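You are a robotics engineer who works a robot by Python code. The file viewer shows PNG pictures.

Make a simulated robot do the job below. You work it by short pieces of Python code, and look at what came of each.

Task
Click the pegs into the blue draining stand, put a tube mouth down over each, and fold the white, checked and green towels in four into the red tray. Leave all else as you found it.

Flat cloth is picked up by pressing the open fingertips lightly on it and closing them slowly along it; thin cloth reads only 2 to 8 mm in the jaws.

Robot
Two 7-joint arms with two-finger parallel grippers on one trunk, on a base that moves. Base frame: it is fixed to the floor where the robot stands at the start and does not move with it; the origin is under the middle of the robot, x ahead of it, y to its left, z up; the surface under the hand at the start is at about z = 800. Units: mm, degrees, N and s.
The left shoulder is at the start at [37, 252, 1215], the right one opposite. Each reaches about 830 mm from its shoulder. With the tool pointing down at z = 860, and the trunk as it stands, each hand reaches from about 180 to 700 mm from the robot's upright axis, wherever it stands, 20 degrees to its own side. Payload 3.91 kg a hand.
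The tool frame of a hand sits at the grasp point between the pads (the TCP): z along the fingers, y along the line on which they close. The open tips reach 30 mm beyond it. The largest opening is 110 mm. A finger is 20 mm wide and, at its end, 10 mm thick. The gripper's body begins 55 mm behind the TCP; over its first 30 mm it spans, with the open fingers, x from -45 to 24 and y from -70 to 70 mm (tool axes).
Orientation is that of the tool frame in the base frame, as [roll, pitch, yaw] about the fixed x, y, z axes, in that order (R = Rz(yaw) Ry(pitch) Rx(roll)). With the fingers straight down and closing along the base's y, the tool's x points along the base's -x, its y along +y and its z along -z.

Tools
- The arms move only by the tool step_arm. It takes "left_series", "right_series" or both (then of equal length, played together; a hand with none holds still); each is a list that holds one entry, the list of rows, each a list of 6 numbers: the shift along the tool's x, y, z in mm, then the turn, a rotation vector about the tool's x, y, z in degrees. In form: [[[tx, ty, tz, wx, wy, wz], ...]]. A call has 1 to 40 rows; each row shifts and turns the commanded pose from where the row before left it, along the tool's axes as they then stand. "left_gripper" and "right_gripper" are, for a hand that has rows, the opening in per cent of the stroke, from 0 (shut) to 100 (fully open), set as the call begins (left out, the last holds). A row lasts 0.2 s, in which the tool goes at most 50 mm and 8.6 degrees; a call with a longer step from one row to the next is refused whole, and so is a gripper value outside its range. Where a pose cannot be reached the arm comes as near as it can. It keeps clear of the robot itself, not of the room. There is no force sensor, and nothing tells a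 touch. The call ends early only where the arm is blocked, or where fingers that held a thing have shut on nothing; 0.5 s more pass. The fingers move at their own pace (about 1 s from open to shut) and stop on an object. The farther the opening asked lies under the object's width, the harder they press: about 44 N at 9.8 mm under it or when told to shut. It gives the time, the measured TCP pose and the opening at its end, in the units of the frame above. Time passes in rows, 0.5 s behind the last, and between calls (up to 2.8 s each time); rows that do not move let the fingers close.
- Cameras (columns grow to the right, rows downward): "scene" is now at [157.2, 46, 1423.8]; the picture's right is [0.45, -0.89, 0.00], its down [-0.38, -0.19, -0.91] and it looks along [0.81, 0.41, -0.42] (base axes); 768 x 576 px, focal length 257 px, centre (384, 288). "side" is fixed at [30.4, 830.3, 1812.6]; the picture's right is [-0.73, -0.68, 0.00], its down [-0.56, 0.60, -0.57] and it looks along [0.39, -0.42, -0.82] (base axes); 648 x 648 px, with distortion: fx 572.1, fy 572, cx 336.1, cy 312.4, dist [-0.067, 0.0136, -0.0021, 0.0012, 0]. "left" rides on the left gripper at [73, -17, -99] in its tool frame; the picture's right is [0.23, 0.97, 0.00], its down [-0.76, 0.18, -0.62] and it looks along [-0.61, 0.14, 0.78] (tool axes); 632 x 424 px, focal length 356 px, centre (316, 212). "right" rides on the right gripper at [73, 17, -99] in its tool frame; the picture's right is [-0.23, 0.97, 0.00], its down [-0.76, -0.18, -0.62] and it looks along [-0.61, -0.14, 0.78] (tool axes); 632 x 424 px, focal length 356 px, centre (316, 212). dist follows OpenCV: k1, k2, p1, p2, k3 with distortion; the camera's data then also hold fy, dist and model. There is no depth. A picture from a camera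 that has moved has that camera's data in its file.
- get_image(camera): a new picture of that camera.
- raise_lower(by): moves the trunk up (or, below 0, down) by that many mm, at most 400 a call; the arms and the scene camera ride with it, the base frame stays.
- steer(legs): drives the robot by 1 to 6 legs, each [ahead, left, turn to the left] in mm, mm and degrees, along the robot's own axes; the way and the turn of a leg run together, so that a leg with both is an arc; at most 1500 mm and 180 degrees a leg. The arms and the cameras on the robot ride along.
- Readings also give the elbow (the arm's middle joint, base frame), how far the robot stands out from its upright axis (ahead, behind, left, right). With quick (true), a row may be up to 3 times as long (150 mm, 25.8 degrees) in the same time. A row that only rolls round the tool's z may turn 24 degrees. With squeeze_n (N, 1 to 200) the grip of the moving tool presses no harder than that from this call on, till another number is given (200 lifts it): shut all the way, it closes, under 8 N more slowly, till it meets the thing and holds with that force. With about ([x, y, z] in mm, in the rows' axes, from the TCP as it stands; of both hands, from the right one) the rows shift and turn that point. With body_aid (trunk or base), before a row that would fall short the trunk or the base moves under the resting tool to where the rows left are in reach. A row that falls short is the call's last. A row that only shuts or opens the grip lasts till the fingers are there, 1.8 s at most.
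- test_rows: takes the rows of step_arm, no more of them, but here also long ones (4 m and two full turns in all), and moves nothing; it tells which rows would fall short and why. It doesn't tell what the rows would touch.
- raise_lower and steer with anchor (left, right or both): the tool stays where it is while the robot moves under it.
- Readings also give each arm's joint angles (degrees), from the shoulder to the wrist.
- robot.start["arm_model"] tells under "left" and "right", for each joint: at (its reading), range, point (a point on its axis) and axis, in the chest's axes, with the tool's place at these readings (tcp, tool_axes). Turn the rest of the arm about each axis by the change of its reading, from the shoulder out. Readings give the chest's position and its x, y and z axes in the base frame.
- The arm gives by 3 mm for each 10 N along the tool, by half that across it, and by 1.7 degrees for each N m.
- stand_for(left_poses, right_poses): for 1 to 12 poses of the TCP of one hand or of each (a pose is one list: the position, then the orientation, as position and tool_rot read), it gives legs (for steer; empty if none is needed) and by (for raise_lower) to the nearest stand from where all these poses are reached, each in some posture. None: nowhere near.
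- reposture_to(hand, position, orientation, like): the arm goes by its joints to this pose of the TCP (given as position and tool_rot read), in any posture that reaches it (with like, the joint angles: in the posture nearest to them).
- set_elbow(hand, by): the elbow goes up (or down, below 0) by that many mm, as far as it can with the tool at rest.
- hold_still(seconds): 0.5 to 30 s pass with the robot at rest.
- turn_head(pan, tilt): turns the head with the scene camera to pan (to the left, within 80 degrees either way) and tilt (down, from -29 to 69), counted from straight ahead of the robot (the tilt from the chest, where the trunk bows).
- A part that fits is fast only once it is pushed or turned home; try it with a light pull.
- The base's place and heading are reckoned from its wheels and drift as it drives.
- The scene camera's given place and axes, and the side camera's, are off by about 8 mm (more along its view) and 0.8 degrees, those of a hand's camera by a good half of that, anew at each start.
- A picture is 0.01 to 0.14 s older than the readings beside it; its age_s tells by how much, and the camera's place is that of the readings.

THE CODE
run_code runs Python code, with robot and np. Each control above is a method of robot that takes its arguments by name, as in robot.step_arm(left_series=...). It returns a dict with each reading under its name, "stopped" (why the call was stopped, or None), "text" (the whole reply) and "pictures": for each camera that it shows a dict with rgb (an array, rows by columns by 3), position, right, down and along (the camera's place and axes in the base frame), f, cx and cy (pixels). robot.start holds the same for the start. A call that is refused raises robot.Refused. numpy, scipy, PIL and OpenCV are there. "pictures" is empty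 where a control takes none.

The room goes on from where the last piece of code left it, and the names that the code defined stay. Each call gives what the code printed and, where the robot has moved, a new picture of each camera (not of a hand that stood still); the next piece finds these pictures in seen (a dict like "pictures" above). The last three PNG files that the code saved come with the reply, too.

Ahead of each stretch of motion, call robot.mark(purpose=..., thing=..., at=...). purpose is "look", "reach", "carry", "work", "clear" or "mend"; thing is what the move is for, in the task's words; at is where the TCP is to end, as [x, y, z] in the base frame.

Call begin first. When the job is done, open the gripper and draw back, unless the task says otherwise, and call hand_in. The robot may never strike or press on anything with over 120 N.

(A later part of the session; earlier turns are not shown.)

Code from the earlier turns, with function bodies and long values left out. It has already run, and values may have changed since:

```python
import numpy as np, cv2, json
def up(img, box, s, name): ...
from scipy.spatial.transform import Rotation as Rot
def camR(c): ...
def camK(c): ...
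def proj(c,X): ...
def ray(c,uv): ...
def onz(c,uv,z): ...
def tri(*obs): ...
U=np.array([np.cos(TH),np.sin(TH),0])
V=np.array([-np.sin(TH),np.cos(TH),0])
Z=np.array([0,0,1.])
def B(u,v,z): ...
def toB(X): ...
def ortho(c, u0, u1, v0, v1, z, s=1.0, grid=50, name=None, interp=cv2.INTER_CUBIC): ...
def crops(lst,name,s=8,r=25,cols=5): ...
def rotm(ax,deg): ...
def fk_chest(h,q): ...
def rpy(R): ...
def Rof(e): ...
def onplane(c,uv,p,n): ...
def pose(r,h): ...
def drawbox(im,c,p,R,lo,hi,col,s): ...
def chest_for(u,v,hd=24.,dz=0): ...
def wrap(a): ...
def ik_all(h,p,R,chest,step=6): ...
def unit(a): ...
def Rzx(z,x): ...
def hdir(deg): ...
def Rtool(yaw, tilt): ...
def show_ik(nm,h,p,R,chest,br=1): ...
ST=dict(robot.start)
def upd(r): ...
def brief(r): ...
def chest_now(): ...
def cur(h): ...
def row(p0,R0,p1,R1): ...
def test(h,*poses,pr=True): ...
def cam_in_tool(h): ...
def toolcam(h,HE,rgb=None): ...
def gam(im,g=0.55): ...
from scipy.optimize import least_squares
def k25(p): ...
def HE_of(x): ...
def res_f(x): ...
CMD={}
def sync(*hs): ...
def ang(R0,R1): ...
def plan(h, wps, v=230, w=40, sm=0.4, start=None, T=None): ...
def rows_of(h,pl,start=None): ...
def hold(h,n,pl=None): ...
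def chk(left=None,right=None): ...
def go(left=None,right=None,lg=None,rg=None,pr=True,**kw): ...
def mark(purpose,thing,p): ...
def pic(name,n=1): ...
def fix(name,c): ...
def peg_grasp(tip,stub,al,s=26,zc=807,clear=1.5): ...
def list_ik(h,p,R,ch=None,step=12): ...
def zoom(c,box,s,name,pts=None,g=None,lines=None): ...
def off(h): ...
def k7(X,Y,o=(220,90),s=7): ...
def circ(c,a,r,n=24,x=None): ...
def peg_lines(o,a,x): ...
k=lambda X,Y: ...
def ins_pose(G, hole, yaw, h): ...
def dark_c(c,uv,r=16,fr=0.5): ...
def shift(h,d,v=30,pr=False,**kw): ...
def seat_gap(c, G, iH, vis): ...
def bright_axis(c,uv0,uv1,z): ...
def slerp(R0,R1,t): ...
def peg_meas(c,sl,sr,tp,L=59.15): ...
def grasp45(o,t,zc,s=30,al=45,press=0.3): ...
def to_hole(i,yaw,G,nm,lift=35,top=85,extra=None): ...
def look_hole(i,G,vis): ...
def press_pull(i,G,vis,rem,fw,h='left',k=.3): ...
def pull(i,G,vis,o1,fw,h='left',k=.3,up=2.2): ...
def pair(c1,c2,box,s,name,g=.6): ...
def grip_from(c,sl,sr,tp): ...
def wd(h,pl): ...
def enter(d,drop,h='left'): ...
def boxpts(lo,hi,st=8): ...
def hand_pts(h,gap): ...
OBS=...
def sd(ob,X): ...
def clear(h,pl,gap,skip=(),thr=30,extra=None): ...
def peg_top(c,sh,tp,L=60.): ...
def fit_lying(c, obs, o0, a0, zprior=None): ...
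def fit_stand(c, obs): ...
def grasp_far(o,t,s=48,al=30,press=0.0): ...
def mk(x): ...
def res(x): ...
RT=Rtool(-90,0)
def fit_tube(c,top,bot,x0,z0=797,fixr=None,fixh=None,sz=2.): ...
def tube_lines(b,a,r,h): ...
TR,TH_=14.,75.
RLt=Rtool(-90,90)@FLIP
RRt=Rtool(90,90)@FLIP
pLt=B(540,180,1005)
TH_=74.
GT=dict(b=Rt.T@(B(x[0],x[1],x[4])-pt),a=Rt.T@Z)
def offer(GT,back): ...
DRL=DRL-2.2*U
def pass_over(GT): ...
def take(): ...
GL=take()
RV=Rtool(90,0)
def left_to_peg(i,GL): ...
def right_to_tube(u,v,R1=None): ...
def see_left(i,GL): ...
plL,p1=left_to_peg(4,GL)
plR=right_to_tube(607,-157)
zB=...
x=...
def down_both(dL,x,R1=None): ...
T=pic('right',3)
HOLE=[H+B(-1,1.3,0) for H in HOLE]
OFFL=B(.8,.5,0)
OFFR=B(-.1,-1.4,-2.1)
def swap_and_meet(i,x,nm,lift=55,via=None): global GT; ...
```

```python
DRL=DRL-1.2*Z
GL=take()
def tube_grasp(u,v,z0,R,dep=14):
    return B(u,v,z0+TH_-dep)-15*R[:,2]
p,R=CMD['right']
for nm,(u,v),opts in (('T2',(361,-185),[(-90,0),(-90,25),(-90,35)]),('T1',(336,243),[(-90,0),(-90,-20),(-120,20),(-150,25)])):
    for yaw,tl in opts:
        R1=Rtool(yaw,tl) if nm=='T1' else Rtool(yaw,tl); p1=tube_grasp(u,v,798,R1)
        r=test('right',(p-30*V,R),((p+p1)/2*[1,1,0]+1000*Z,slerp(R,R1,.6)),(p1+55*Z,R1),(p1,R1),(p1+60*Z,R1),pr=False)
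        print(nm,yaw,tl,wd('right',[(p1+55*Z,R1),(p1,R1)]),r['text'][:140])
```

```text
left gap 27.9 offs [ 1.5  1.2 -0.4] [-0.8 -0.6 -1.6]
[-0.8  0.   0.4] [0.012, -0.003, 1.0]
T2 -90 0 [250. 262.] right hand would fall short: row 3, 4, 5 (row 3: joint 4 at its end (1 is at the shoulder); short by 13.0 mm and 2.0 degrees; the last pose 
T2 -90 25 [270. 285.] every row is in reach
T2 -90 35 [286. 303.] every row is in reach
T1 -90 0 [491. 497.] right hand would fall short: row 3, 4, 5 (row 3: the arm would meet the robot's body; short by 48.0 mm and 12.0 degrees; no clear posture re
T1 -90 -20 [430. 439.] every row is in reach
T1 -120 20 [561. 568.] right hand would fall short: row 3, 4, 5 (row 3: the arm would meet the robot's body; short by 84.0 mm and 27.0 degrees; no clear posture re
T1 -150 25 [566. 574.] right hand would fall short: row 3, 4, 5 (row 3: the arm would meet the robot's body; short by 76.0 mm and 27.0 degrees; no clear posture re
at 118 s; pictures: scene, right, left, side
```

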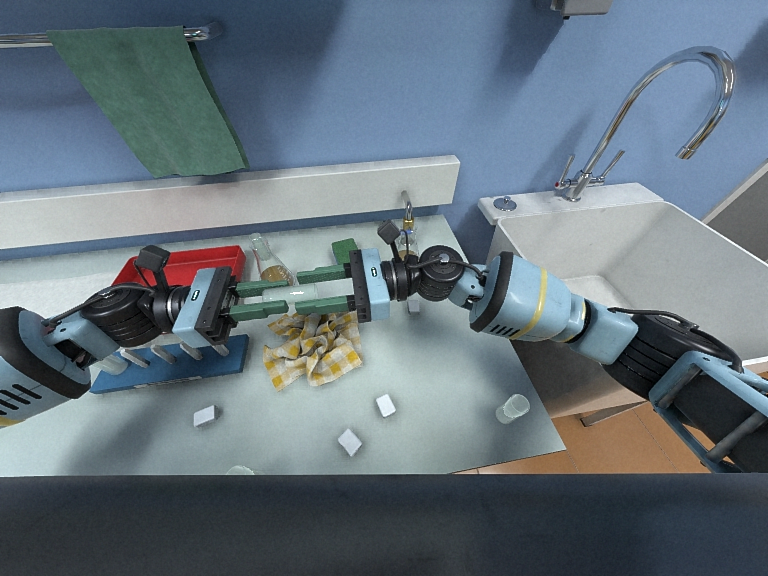

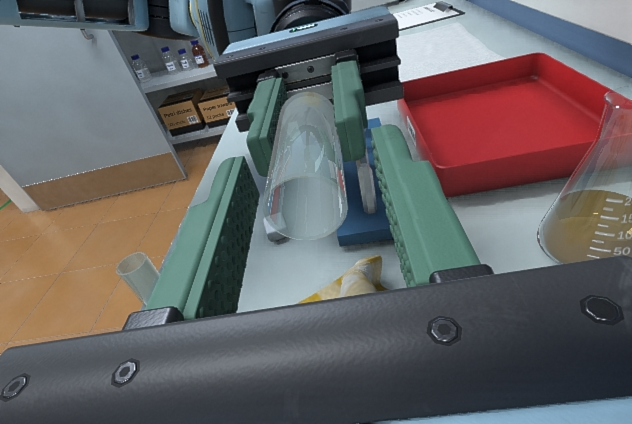

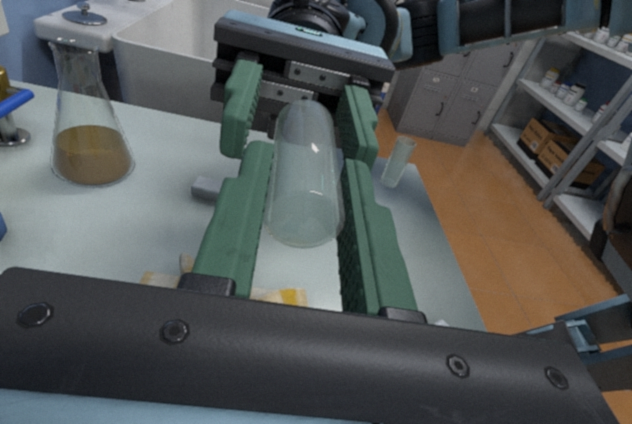

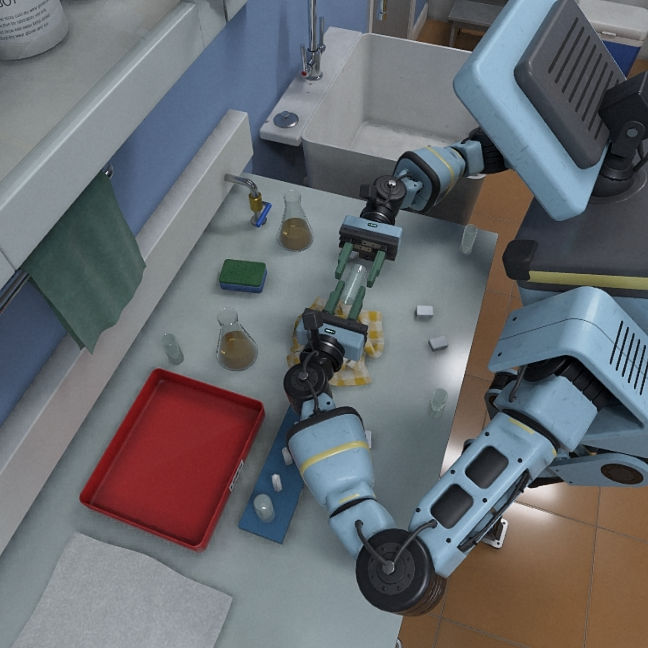

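```python
RT2=Rtool(-90,30)
plL,p1=left_to_peg(3,GL)
p,R=CMD['right']; pg=tube_grasp(361,-185,799,RT2)
plR=plan('right',[(p-30*V,R,130),(B(450,-70,990),slerp(R,RT2,.6)),(pg+72*Z,RT2),(pg+58*Z,RT2,100)]); clear('right',plR,48,thr=22); print(wd('right',plR))
mark('carry','tube 2',p1-69*Z)
if chk(left=plL,right=plR):
    go(left=plL,right=plR)
    A4,zA=see_left(3,GL)
    T=pic('right',4); zB=zoom(T,(240,0,380,150),7,'b.png')
```

```text
clear left {('peg3', 'load'): (10, 15)}
clear right {}
[465. 458. 444. 427. 411. 397. 384. 373. 363. 354. 345. 334. 322. 309. 298. 286. 278. 276. 276.]
test(19 rows): every row is in reach
t=122.6 stopped=None
 left: uvz=[564.8 481.3 964.1] gap=27.6 q=[77, 86, -48, 111, -92, 95, -57] elb=[ 293.  623. 1133.]
 right: uvz=[ 359.3 -178.1  929.5] gap=48.4 q=[143, 20, -127, 140, -86, 83, 11] elb=[ 389. -330. 1277.]
   left meas-cmd [2.6 1.2 0. ] ang 0.31
   right meas-cmd [-1.7 -0.6 -0.5] ang 0.36
at 123 s; pictures: scene, right, left, side, a.png, b.png
```

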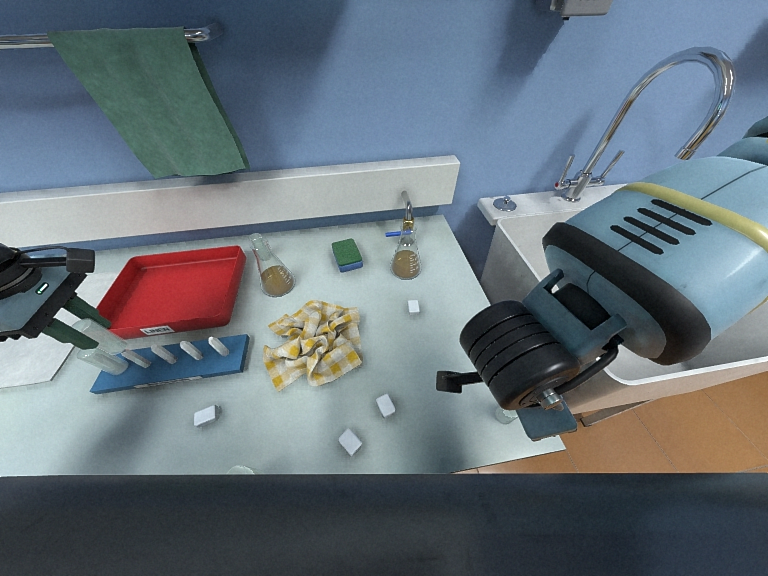

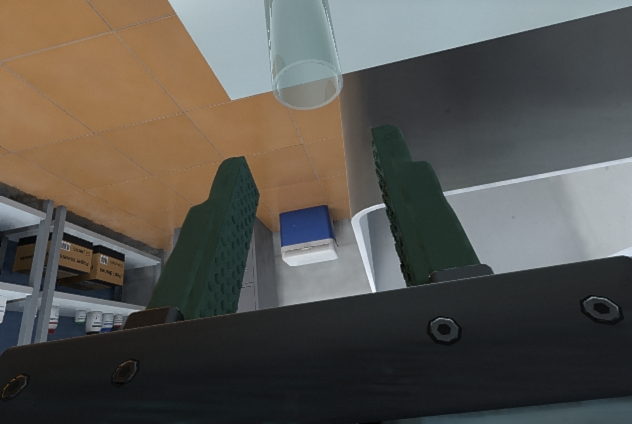

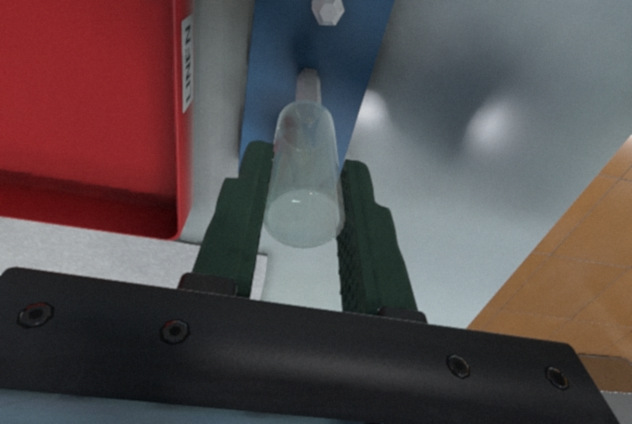

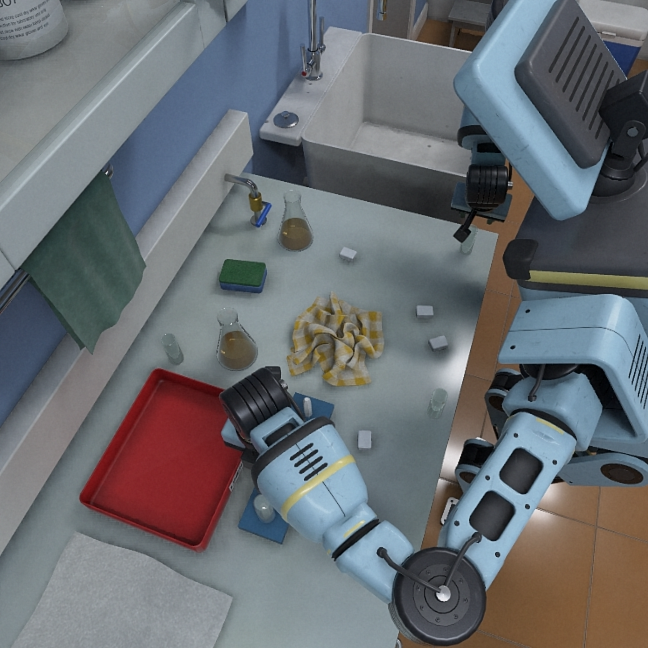

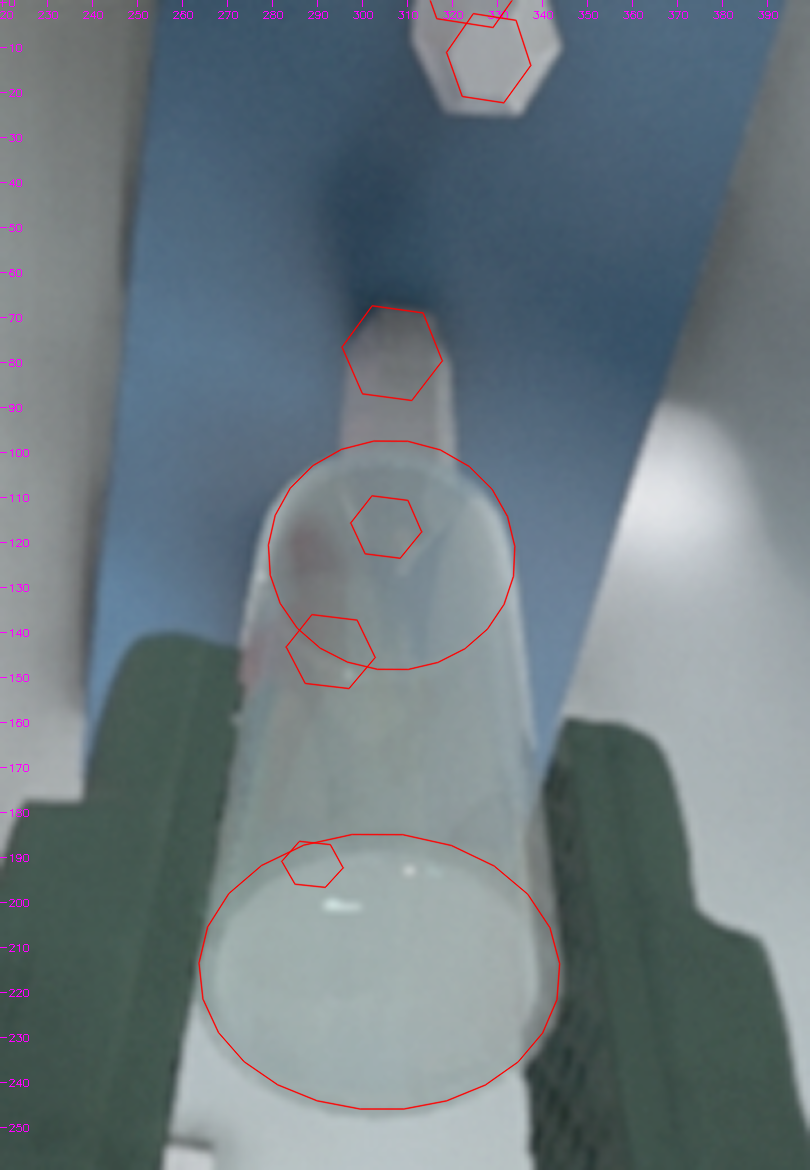

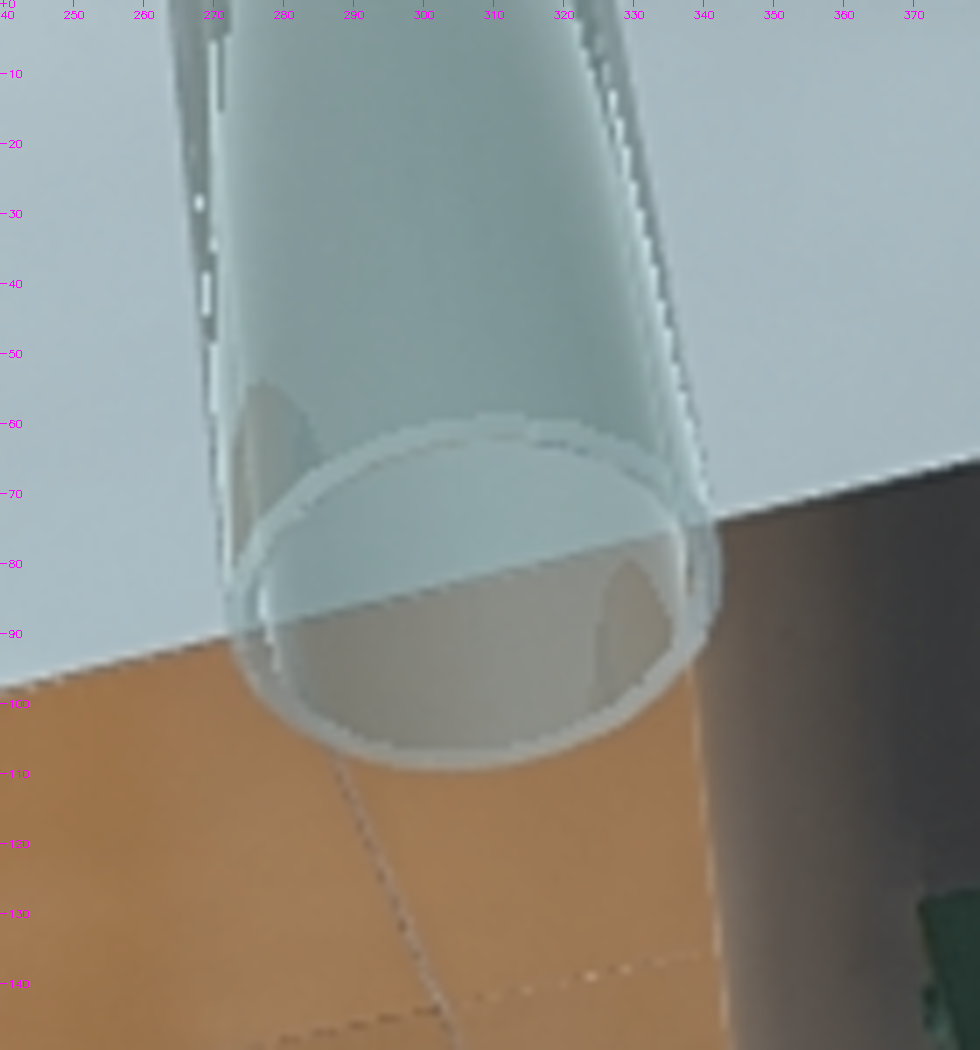

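```python
x=fit_tube(T,[zB(*p) for p in ((226,615),(722,570),(455,771),(500,412),(300,488),(640,455),(290,730),(620,728))],[],(361,-185),z0=799,fixr=14,fixh=74.3,sz=1.5)
def down_both(dL,x,R1):
    p,R=CMD['left']
    plL=plan('left',[(p+dL*[1,1,0]-8*Z,R,60),(p+dL+10*Z,R,110),(p+dL,R,35)],sm=.3)
    pg=tube_grasp(x[0],x[1],x[4],R1); of=off('right')
    plR=plan('right',[(pg-of+32*Z,R1,100),(pg-of,R1,100)])
    if chk(left=plL,right=plR):
        o0=off('left'); go(left=plL,right=plR,rg=44,pr=False); print('left give',toB(off('left')-o0),'z',cur('left')[0][2]); return True
mark('carry','tube 2',CMD['left'][0]-70*Z)
down_both(B(-1.6,0.2,-70.3),x,RT2)
A5,zA=see_left(3,GL); T=pic('right',3); zoom(T,(220,0,400,250),4,'b.png',lines=tube_lines(B(x[0],x[1],x[4]),Z,TR,TH_))
```

```text
[363.26, -182.86, 14.01, 74.33, 800.69] [ 0.2  0.1 -0.3  1.4 -0.6 -0.5  0.6  0.6  1.1  0.3  0.1]
test(6 rows): every row is in reach
left give [ 0.3  0.1 -0.2] z 893.6
at 124 s; pictures: scene, right, left, side, a.png, b.png
```

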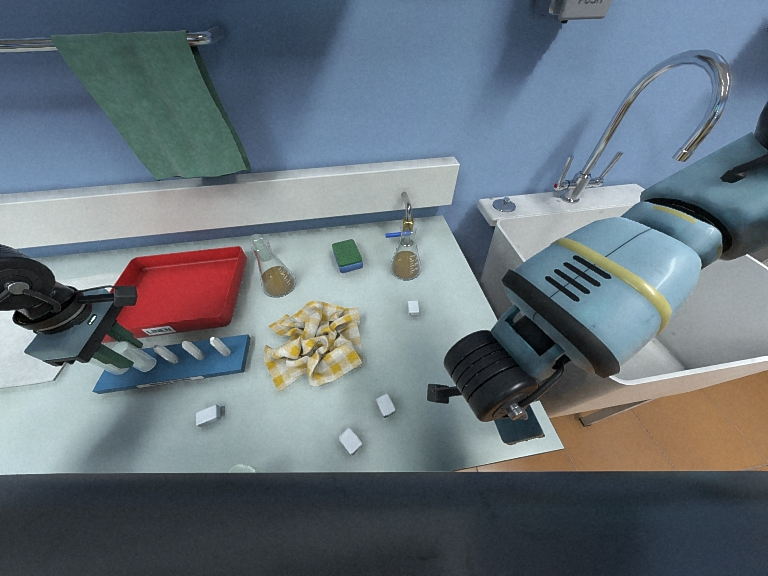

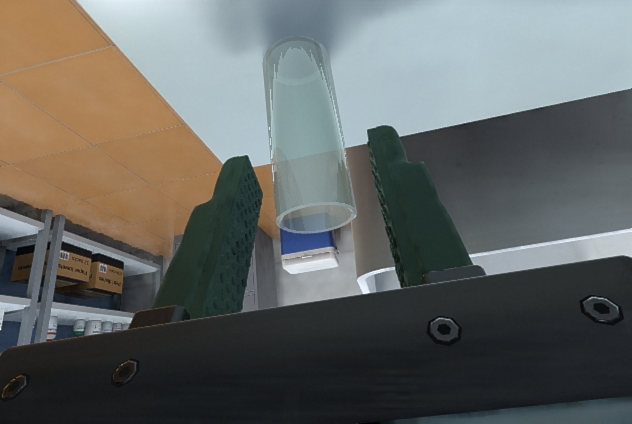

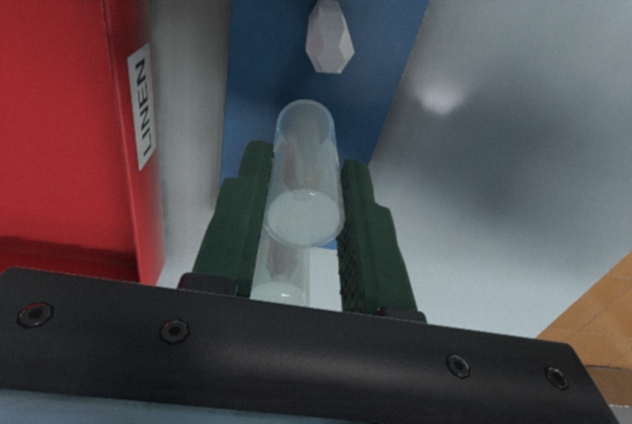

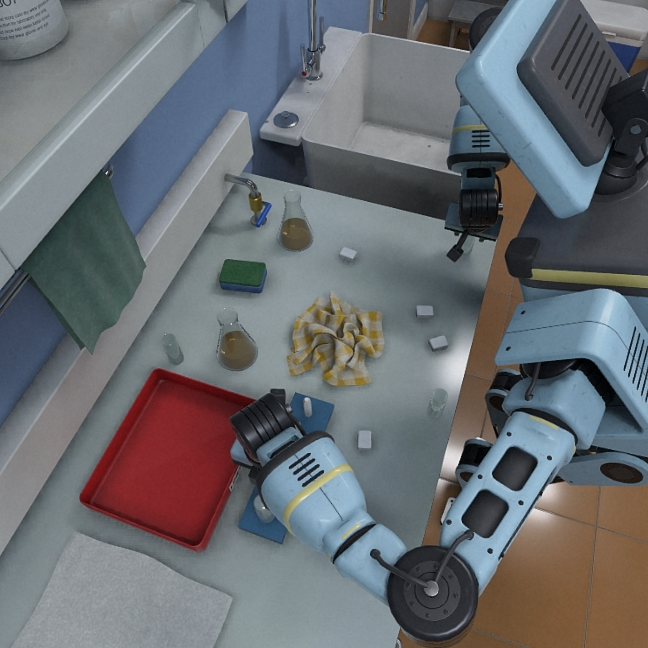

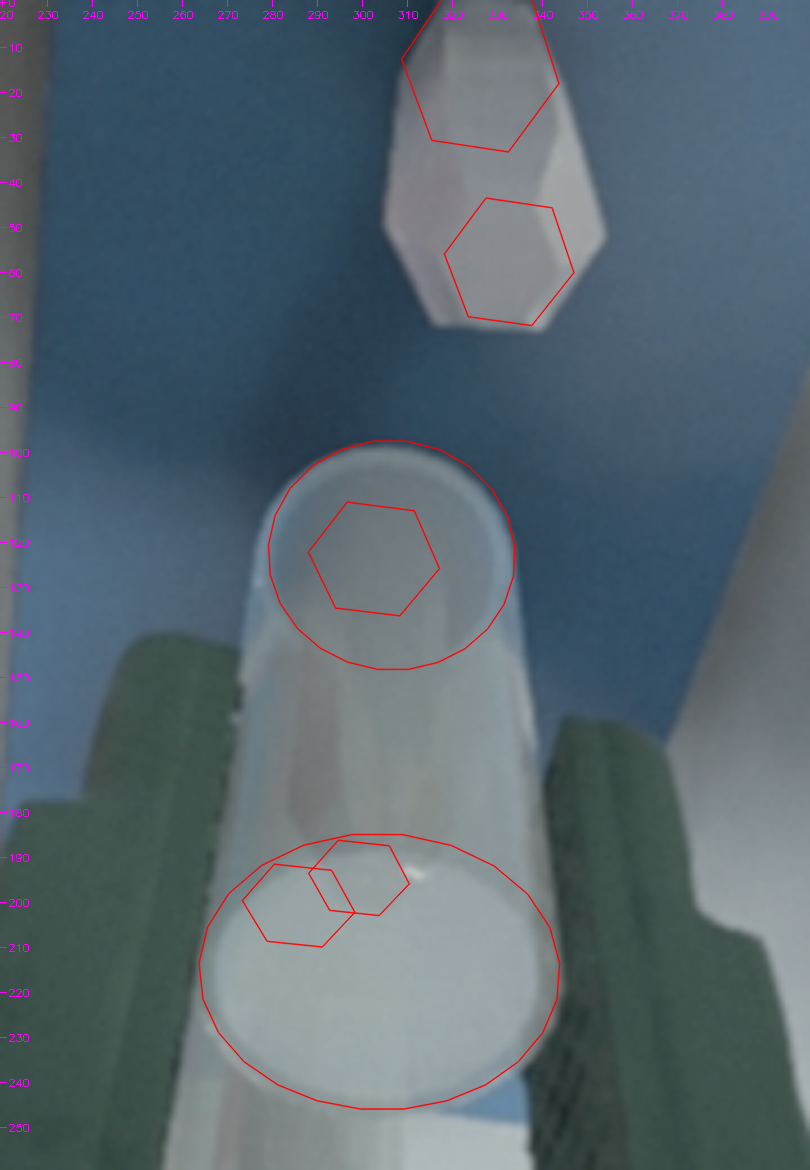

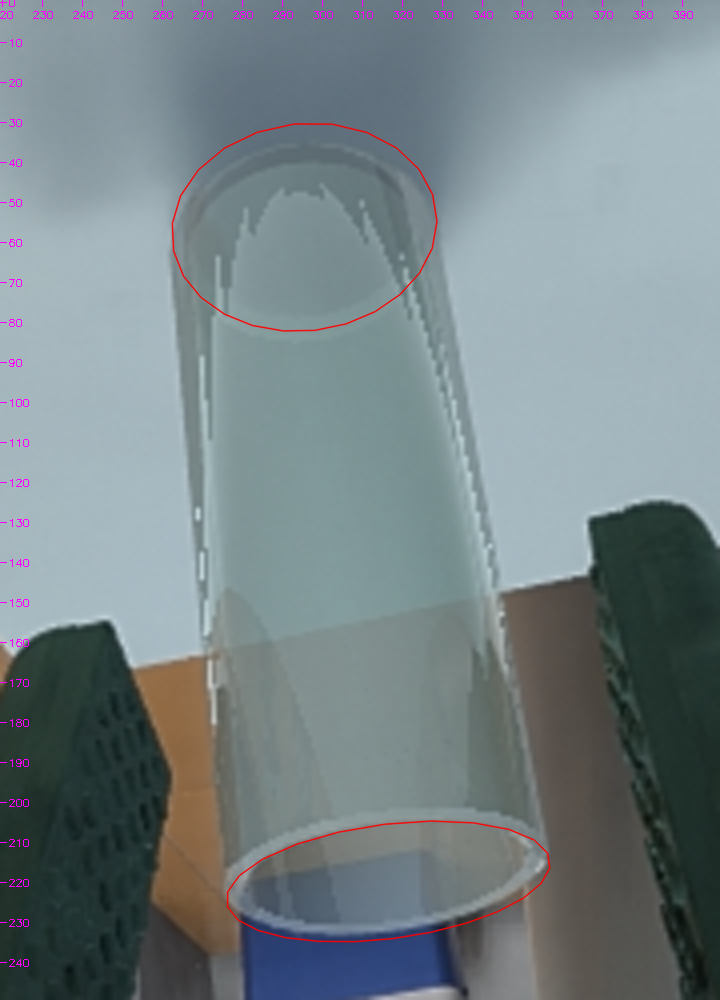

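```python
zB=zoom(T,(250,20,370,250),6,'b.png',g=1.2)
def fit_tube3(c,top,bot,x0,free_h=False):
    # distance in pixels to the projected rims
    def dist(X,q):
        P=proj(c,X); return np.min(np.linalg.norm(P-q,axis=1))*(1 if cv2.pointPolygonTest(P.astype(np.float32),(float(q[0]),float(q[1])),False)<0 else -1)
    def res(x):
        u,v,r,h,z=x
        return [dist(circ(B(u,v,z+h),Z,r,720),q)/.6 for q in top]+[dist(circ(B(u,v,z),Z,r,720),q)/.6 for q in bot]+[(r-14)/.1,(h-74)/(3 if free_h else .3),(z-799.5)/3]
    so=least_squares(res,x0,diff_step=1e-4,x_scale=1); print(so.x.round(2).tolist(),so.fun.round(1)); return so.x
k4=lambda X,Y:k7(X,Y,(220,0),4)
for fh in (True,False): x2=fit_tube3(T,[k4(*p) for p in ((225,893),(547,850),(440,807),(360,935))],[k4(*p) for p in ((305,143),(185,205),(415,195))],x,fh)
```

```text
[362.81, -183.95, 14.04, 71.02, 802.26] [-0.7  1.5  1.4  1.6  0.6  0.5 -2.5  0.4 -1.   0.9]
[362.34, -187.21, 14.15, 73.74, 798.36] [ 0.8  2.6  2.3  1.7 -0.4  0.6 -2.3  1.5 -0.9 -0.4]
at 124 s; pictures: b.png
```

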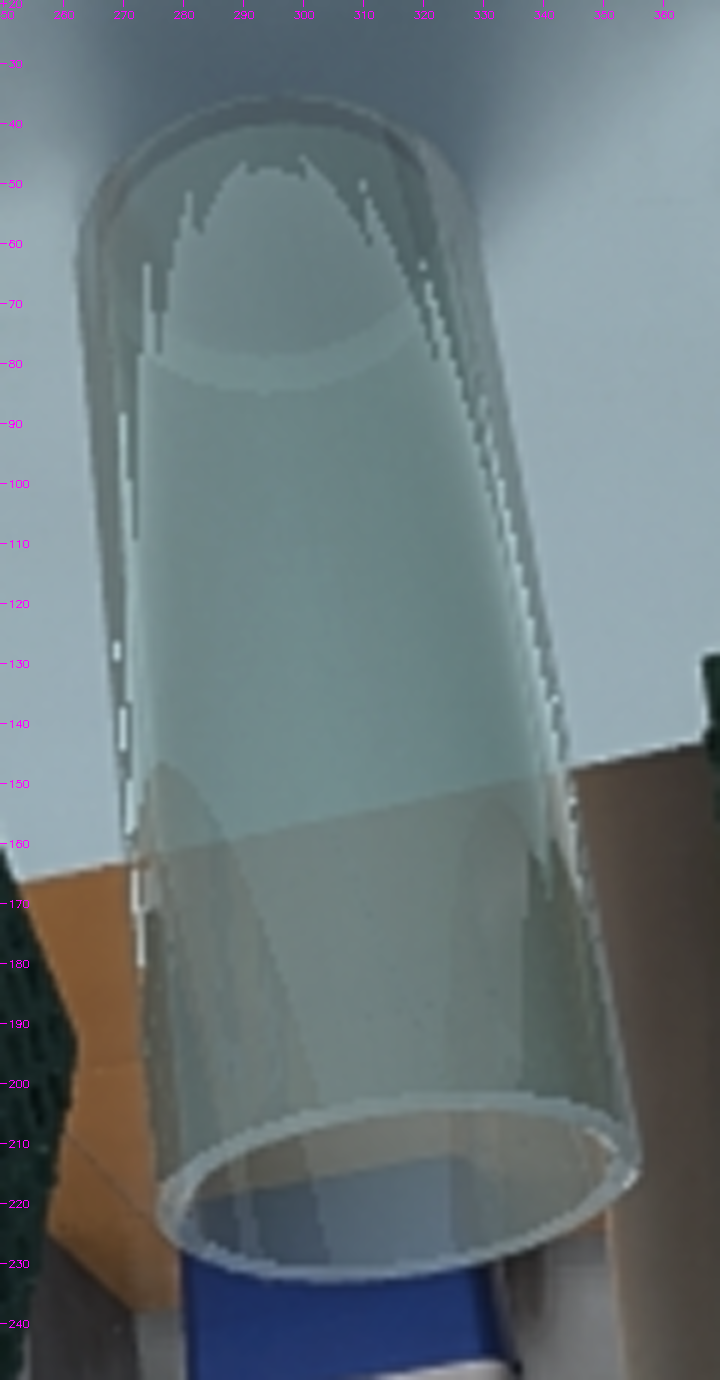

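```python
x=np.array([362.7,-184.8,14,74,799.8]); OBS.pop('T2')
swap_and_meet(3,x,'tube 3',via=B(455,-60,985))
```

```text
gaps 47.7 28.5
[29.   0.  68.5]
clear left {('peg3', 'fing'): (5, 0)}
clear right {('bench', 'load'): (7, 0)}
test(19 rows): every row is in reach
t=130.2 stopped=None
 left: uvz=[ 540.8  181.1 1004.9] gap=47.7 q=[55, 68, -46, 117, -19, 40, -96] elb=[ 325.  588. 1038.]
 right: uvz=[ 540.1  108.3 1007.6] gap=28.5 q=[111, 21, -93, 101, -63, 33, -37] elb=[ 412. -336. 1125.]
   left meas-cmd [ 0.8  1.1 -0.1] ang 0.45
   right meas-cmd [-0.4 -0.5 -2.1] ang 0.52
at 130 s; pictures: scene, right, left, side, a.png
```

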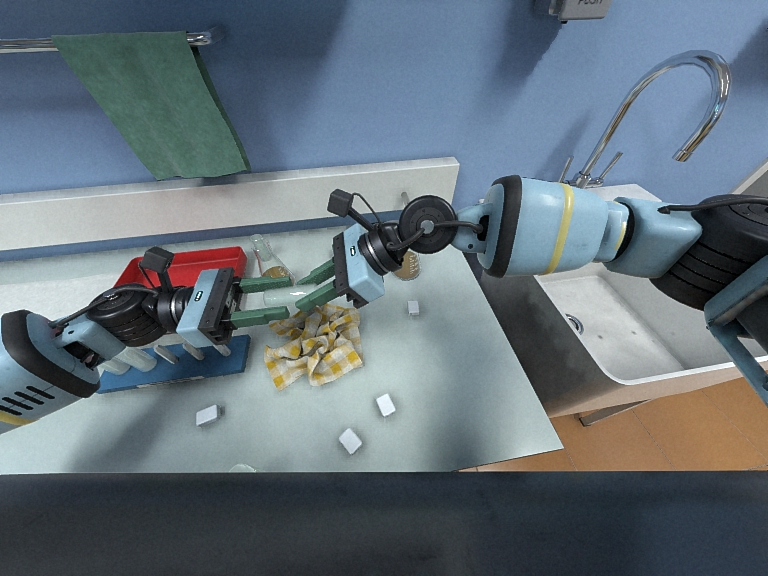

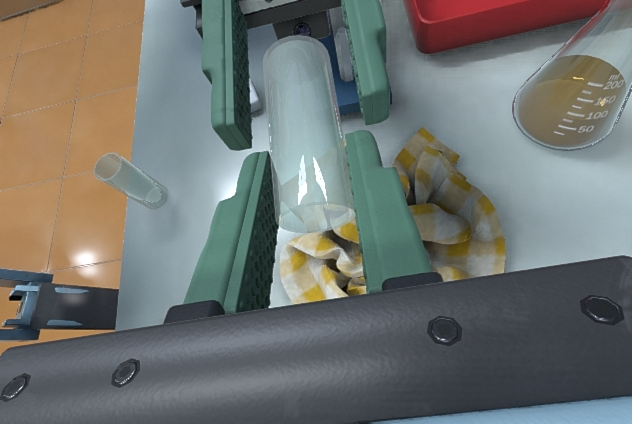

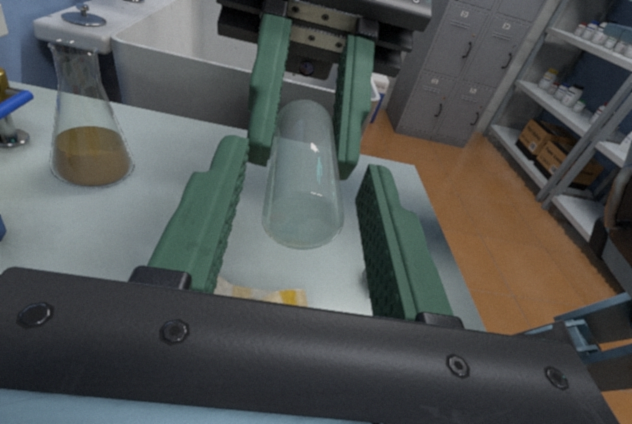

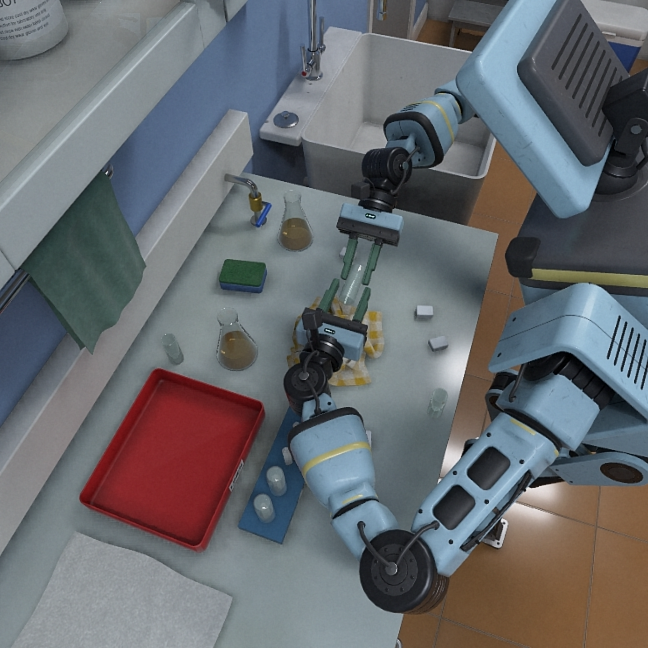

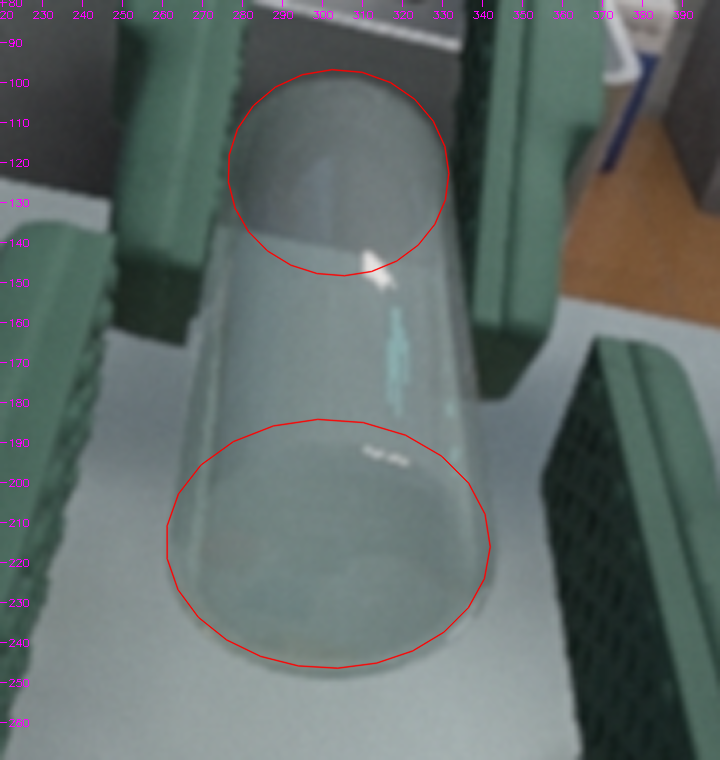

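```python
GL=take(); GL['b']=GL['b']+[-0.7,0,-1]
p,R=CMD['right']
def offer_R(Rg,n):
    a=Rg.T@Z; d=-a; xt=unit(np.array([1.,0,0])-d*d[0])
    A=np.array([d,xt,np.cross(d,xt)]).T; Bm=np.array([V,n,np.cross(V,n)]).T
    return Bm@A.T
for yaw,tl in ((-90,-20),(-60,-25),(-30,-25),(180,30),(-160,35)):
    R1=Rtool(yaw,tl); p1=tube_grasp(336,243,798,R1)
    for n in (Z,unit(Z+U),U):
        Rh=offer_R(R1,n); ph=B(540,105,998)
        r=test('right',(p-30*V,R),(B(450,130,990),slerp(R,R1,.6)),(p1+55*Z,R1),(p1,R1),(p1+60*Z,R1),(B(460,100,990),slerp(R1,Rh,.6)),(ph-50*V,Rh),(ph,Rh),pr=False)
        print(yaw,tl,toB(n),'rot %.0f+%.0f'%(ang(R,R1),ang(R1,Rh)),'wrist',toB(ph-190*Rh[:,2]).round(),r['text'][:100])
```

```text
left gap 28.8 offs [ 1.2  1.2 -0.1] [-0.4 -0.7 -2. ]
[-0.3  0.   0.6] [0.009, -0.002, 1.0]
-90 -20 [0. 0. 1.] rot 40+90 wrist [540. -74. 933.] every row is in reach
-90 -20 [ 0.7 -0.   0.7] rot 40+98 wrist [494. -74. 952.] every row is in reach
-90 -20 [ 1. -0.  0.] rot 40+120 wrist [475. -74. 998.] every row is in reach
-60 -25 [0. 0. 1.] rot 46+94 wrist [540. -67. 918.] every row is in reach
-60 -25 [ 0.7 -0.   0.7] rot 46+112 wrist [483. -67. 941.] every row is in reach
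-60 -25 [ 1. -0.  0.] rot 46+139 wrist [460. -67. 998.] every row is in reach
-30 -25 [0. 0. 1.] rot 69+104 wrist [540. -67. 918.] right hand would fall short: row 3, 5 (row 3: the arm would meet the robot's body; short by 21.0 mm 
-30 -25 [ 0.7 -0.   0.7] rot 69+129 wrist [483. -67. 941.] right hand would fall short: row 3, 5 (row 3: the arm would meet the robot's body; short by 21.0 mm 
-30 -25 [ 1. -0.  0.] rot 69+159 wrist [460. -67. 998.] right hand would fall short: row 3, 5 (row 3: the arm would meet the robot's body; short by 21.0 mm 
180 30 [0. 0. 1.] rot 120+120 wrist [ 540.  -60. 1093.] right hand would fall short: row 3, 4, 5, 6 (row 3: the arm would meet the robot's body; short by 56
180 30 [ 0.7 -0.   0.7] rot 120+98 wrist [ 607.  -60. 1065.] right hand would fall short: row 3, 4, 5, 6 (row 3: the arm would meet the robot's body; short by 56
180 30 [ 1. -0.  0.] rot 120+90 wrist [635. -60. 998.] right hand would fall short: row 3, 4, 5, 6 (row 3: the arm would meet the robot's body; short by 56
-160 35 [0. 0. 1.] rot 113+109 wrist [ 540.  -51. 1107.] right hand would fall short: row 3, 4, 5, 6 (row 3: the arm would meet the robot's body; short by 90
-160 35 [ 0.7 -0.   0.7] rot 113+93 wrist [ 617.  -51. 1075.] right hand would fall short: row 3, 4, 5, 6 (row 3: the arm would meet the robot's body; short by 90
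-160 35 [ 1. -0.  0.] rot 113+92 wrist [649. -51. 998.] right hand would fall short: row 3, 4, 5, 6 (row 3: the arm would meet the robot's body; short by 90
at 133 s; pictures: scene, right, left, side
```

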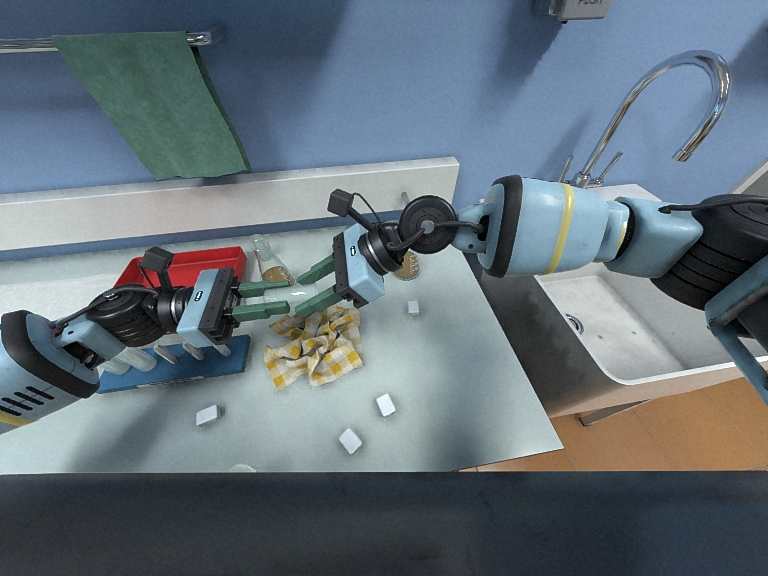

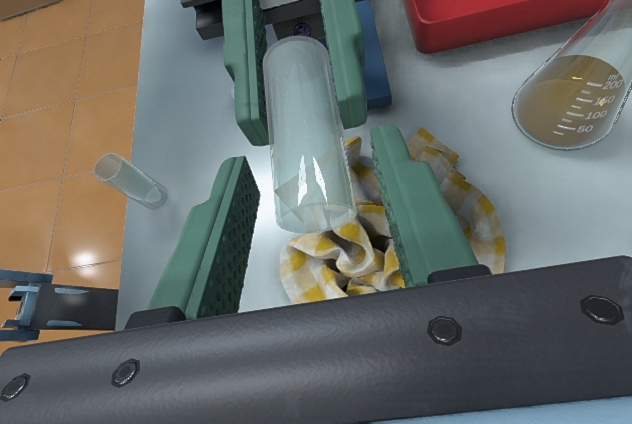

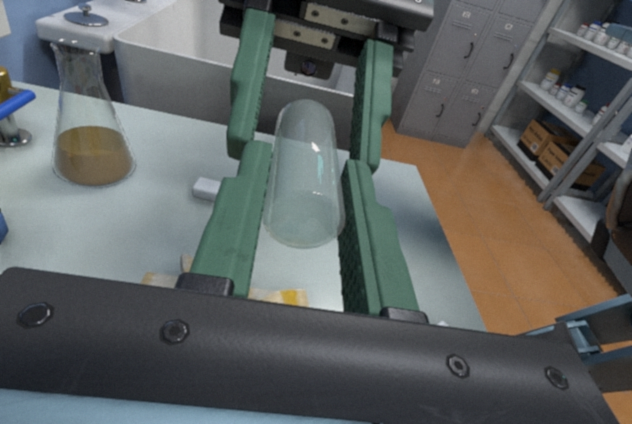

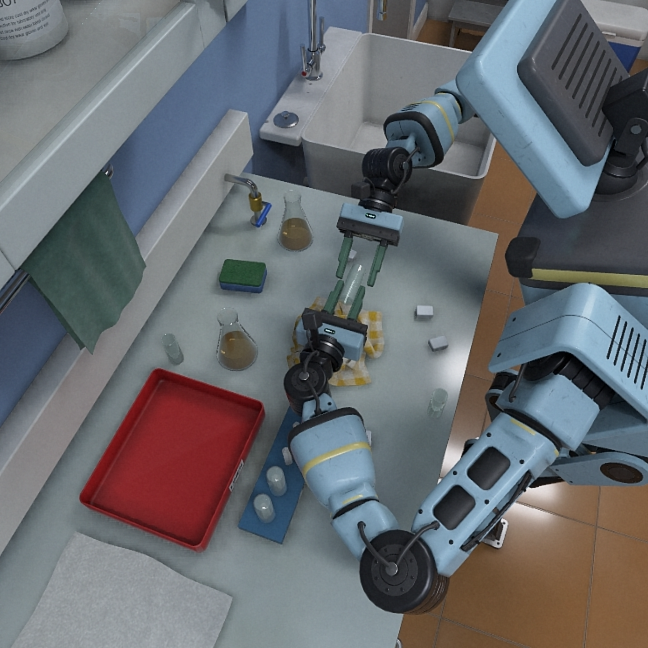

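```python
HR=pic('right',2); print(toB(onz(HR,(108.5,167),872)),toB(onz(HR,(152,195),799)))
RT1=Rtool(-90,-25)
plL,p1=left_to_peg(2,GL)
p,R=CMD['right']; pg=tube_grasp(337,243,799,RT1)
plR=plan('right',[(p-25*R[:,2],R,110),(B(450,110,1000),slerp(R,RT1,.5),130),(pg+80*Z-10*V,RT1,130),(pg+58*Z,RT1,100)]); clear('right',plR,48,thr=22); print(wd('right',plR))
mark('carry','tube 3',p1-69*Z)
if chk(left=plL,right=plR):
    go(left=plL,right=plR)
    A4,zA=see_left(2,GL)
    T=pic('right',4); zB=zoom(T,(250,120,380,270),7,'b.png')
```

```text
[341.4 240.6 872. ] [334.2 245.6 799. ]
clear left {('peg2', 'load'): (10, 15)}
clear right {}
[451. 444. 430. 412. 396. 384. 378. 378. 380. 384. 391. 400. 409. 416. 418.]
test(16 rows): every row is in reach
t=136.9 stopped=None
 left: uvz=[564.7 430.9 963.7] gap=28.5 q=[79, 79, -49, 115, -94, 98, -48] elb=[ 320.  612. 1116.]
 right: uvz=[336.7 236.1 929.4] gap=47.4 q=[103, -13, -92, 110, -111, 72, 25] elb=[ 434. -136. 1082.]
   left meas-cmd [2.3 0.9 0.4] ang 0.22
   right meas-cmd [-0.3 -0.6 -1.2] ang 0.38
at 137 s; pictures: scene, right, left, side, a.png, b.png
```

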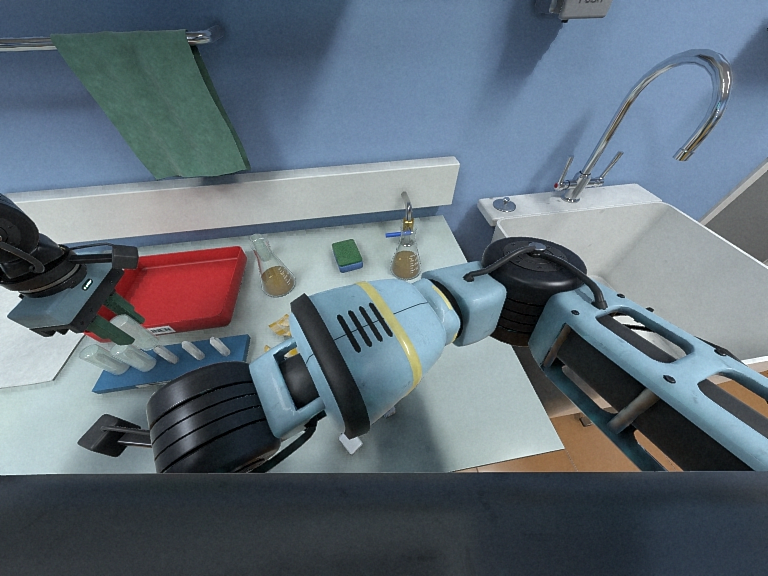

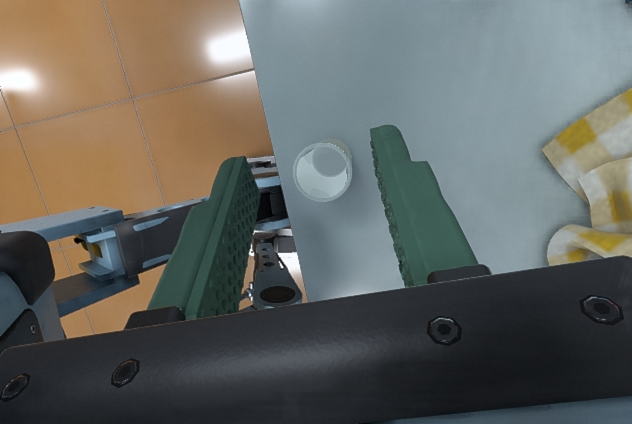

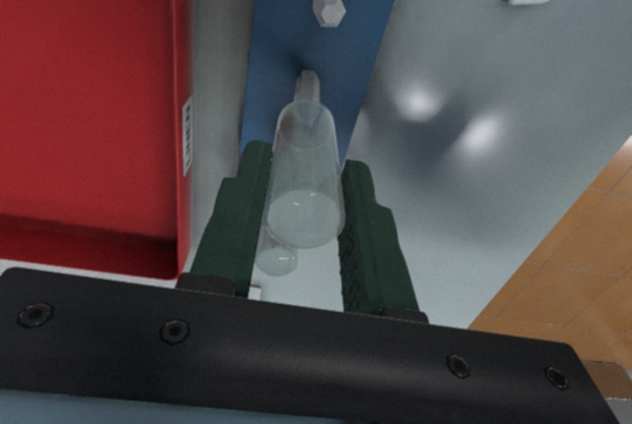

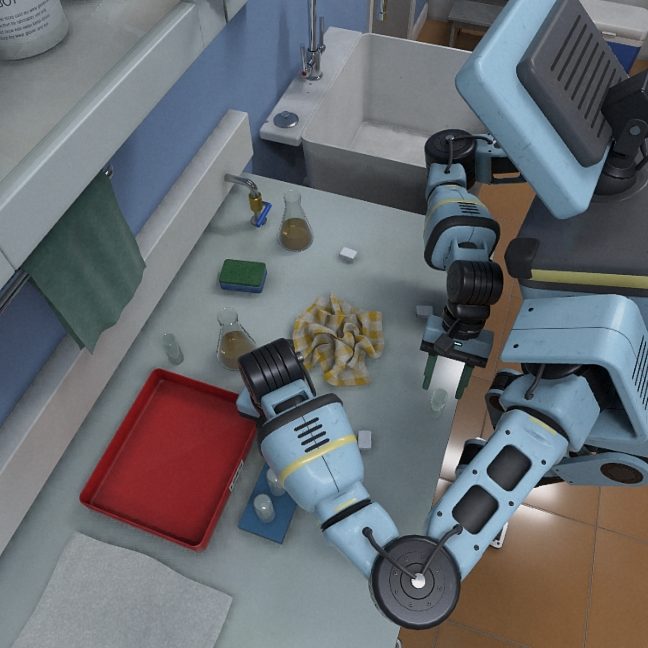

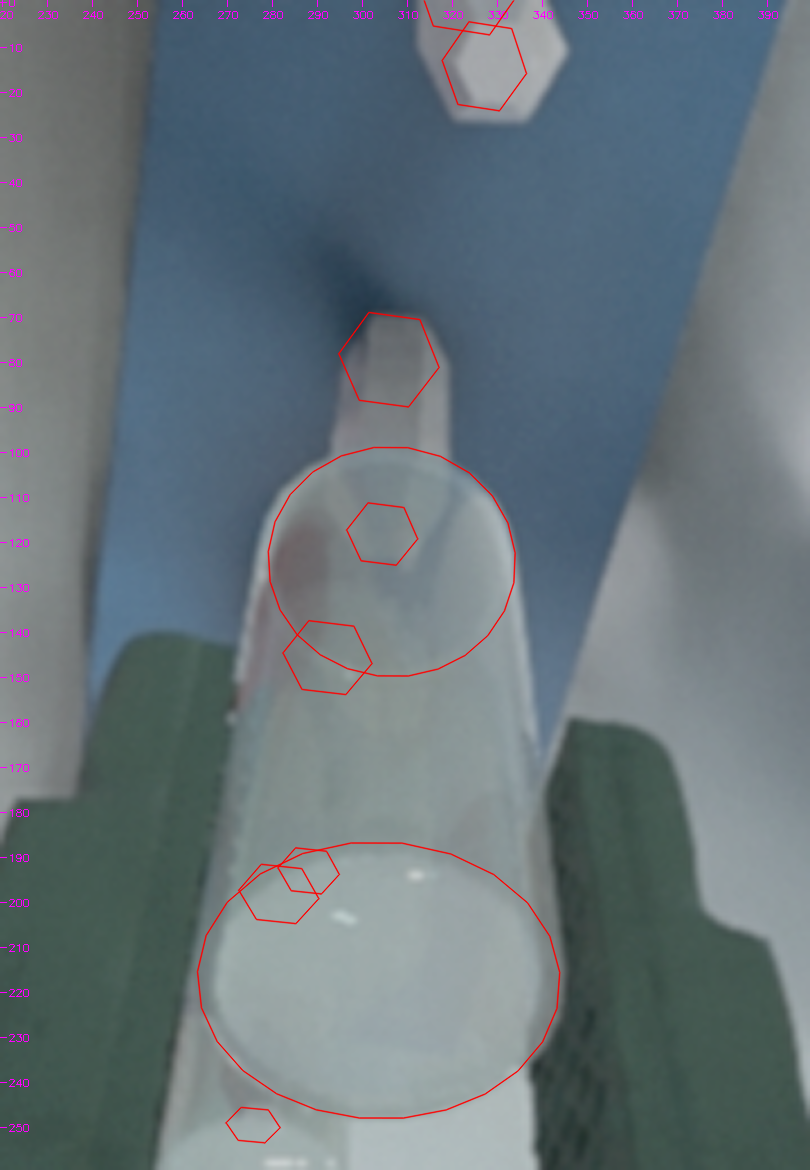

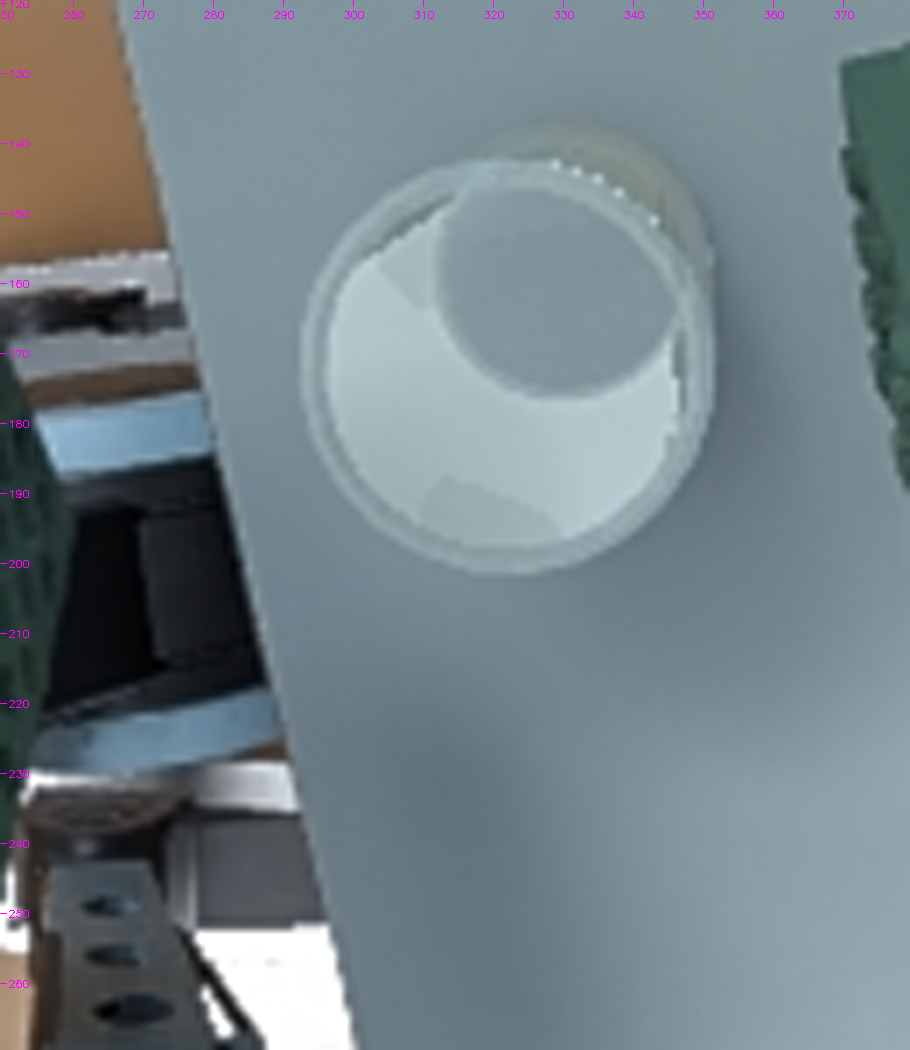

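```python
x=fit_tube(T,[zB(*p) for p in ((300,365),(717,350),(510,576),(505,159),(360,222),(655,215),(360,512),(655,510))],[],(337,243),z0=799,fixr=14,fixh=74,sz=1.5)
mark('carry','tube 3',CMD['left'][0]-70*Z)
if down_both(B(-1.5,0.5,-70.5),x,RT1):
    A5,zA=see_left(2,GL); T=pic('right',3); zoom(T,(240,100,400,260),4,'b.png',lines=tube_lines(B(x[0],x[1],x[4]),Z,TR,TH_))
```

```text
[337.28, 241.01, 14.02, 74.02, 800.35] [ 0.4  0.4  0.7  0.  -0.2  0.9  0.5 -0.6  0.9  0.3  0.1]
test(6 rows): every row is in reach
left give [-0.  -0.  -1.3] z 891.9
at 139 s; pictures: scene, right, left, side, a.png, b.png
```

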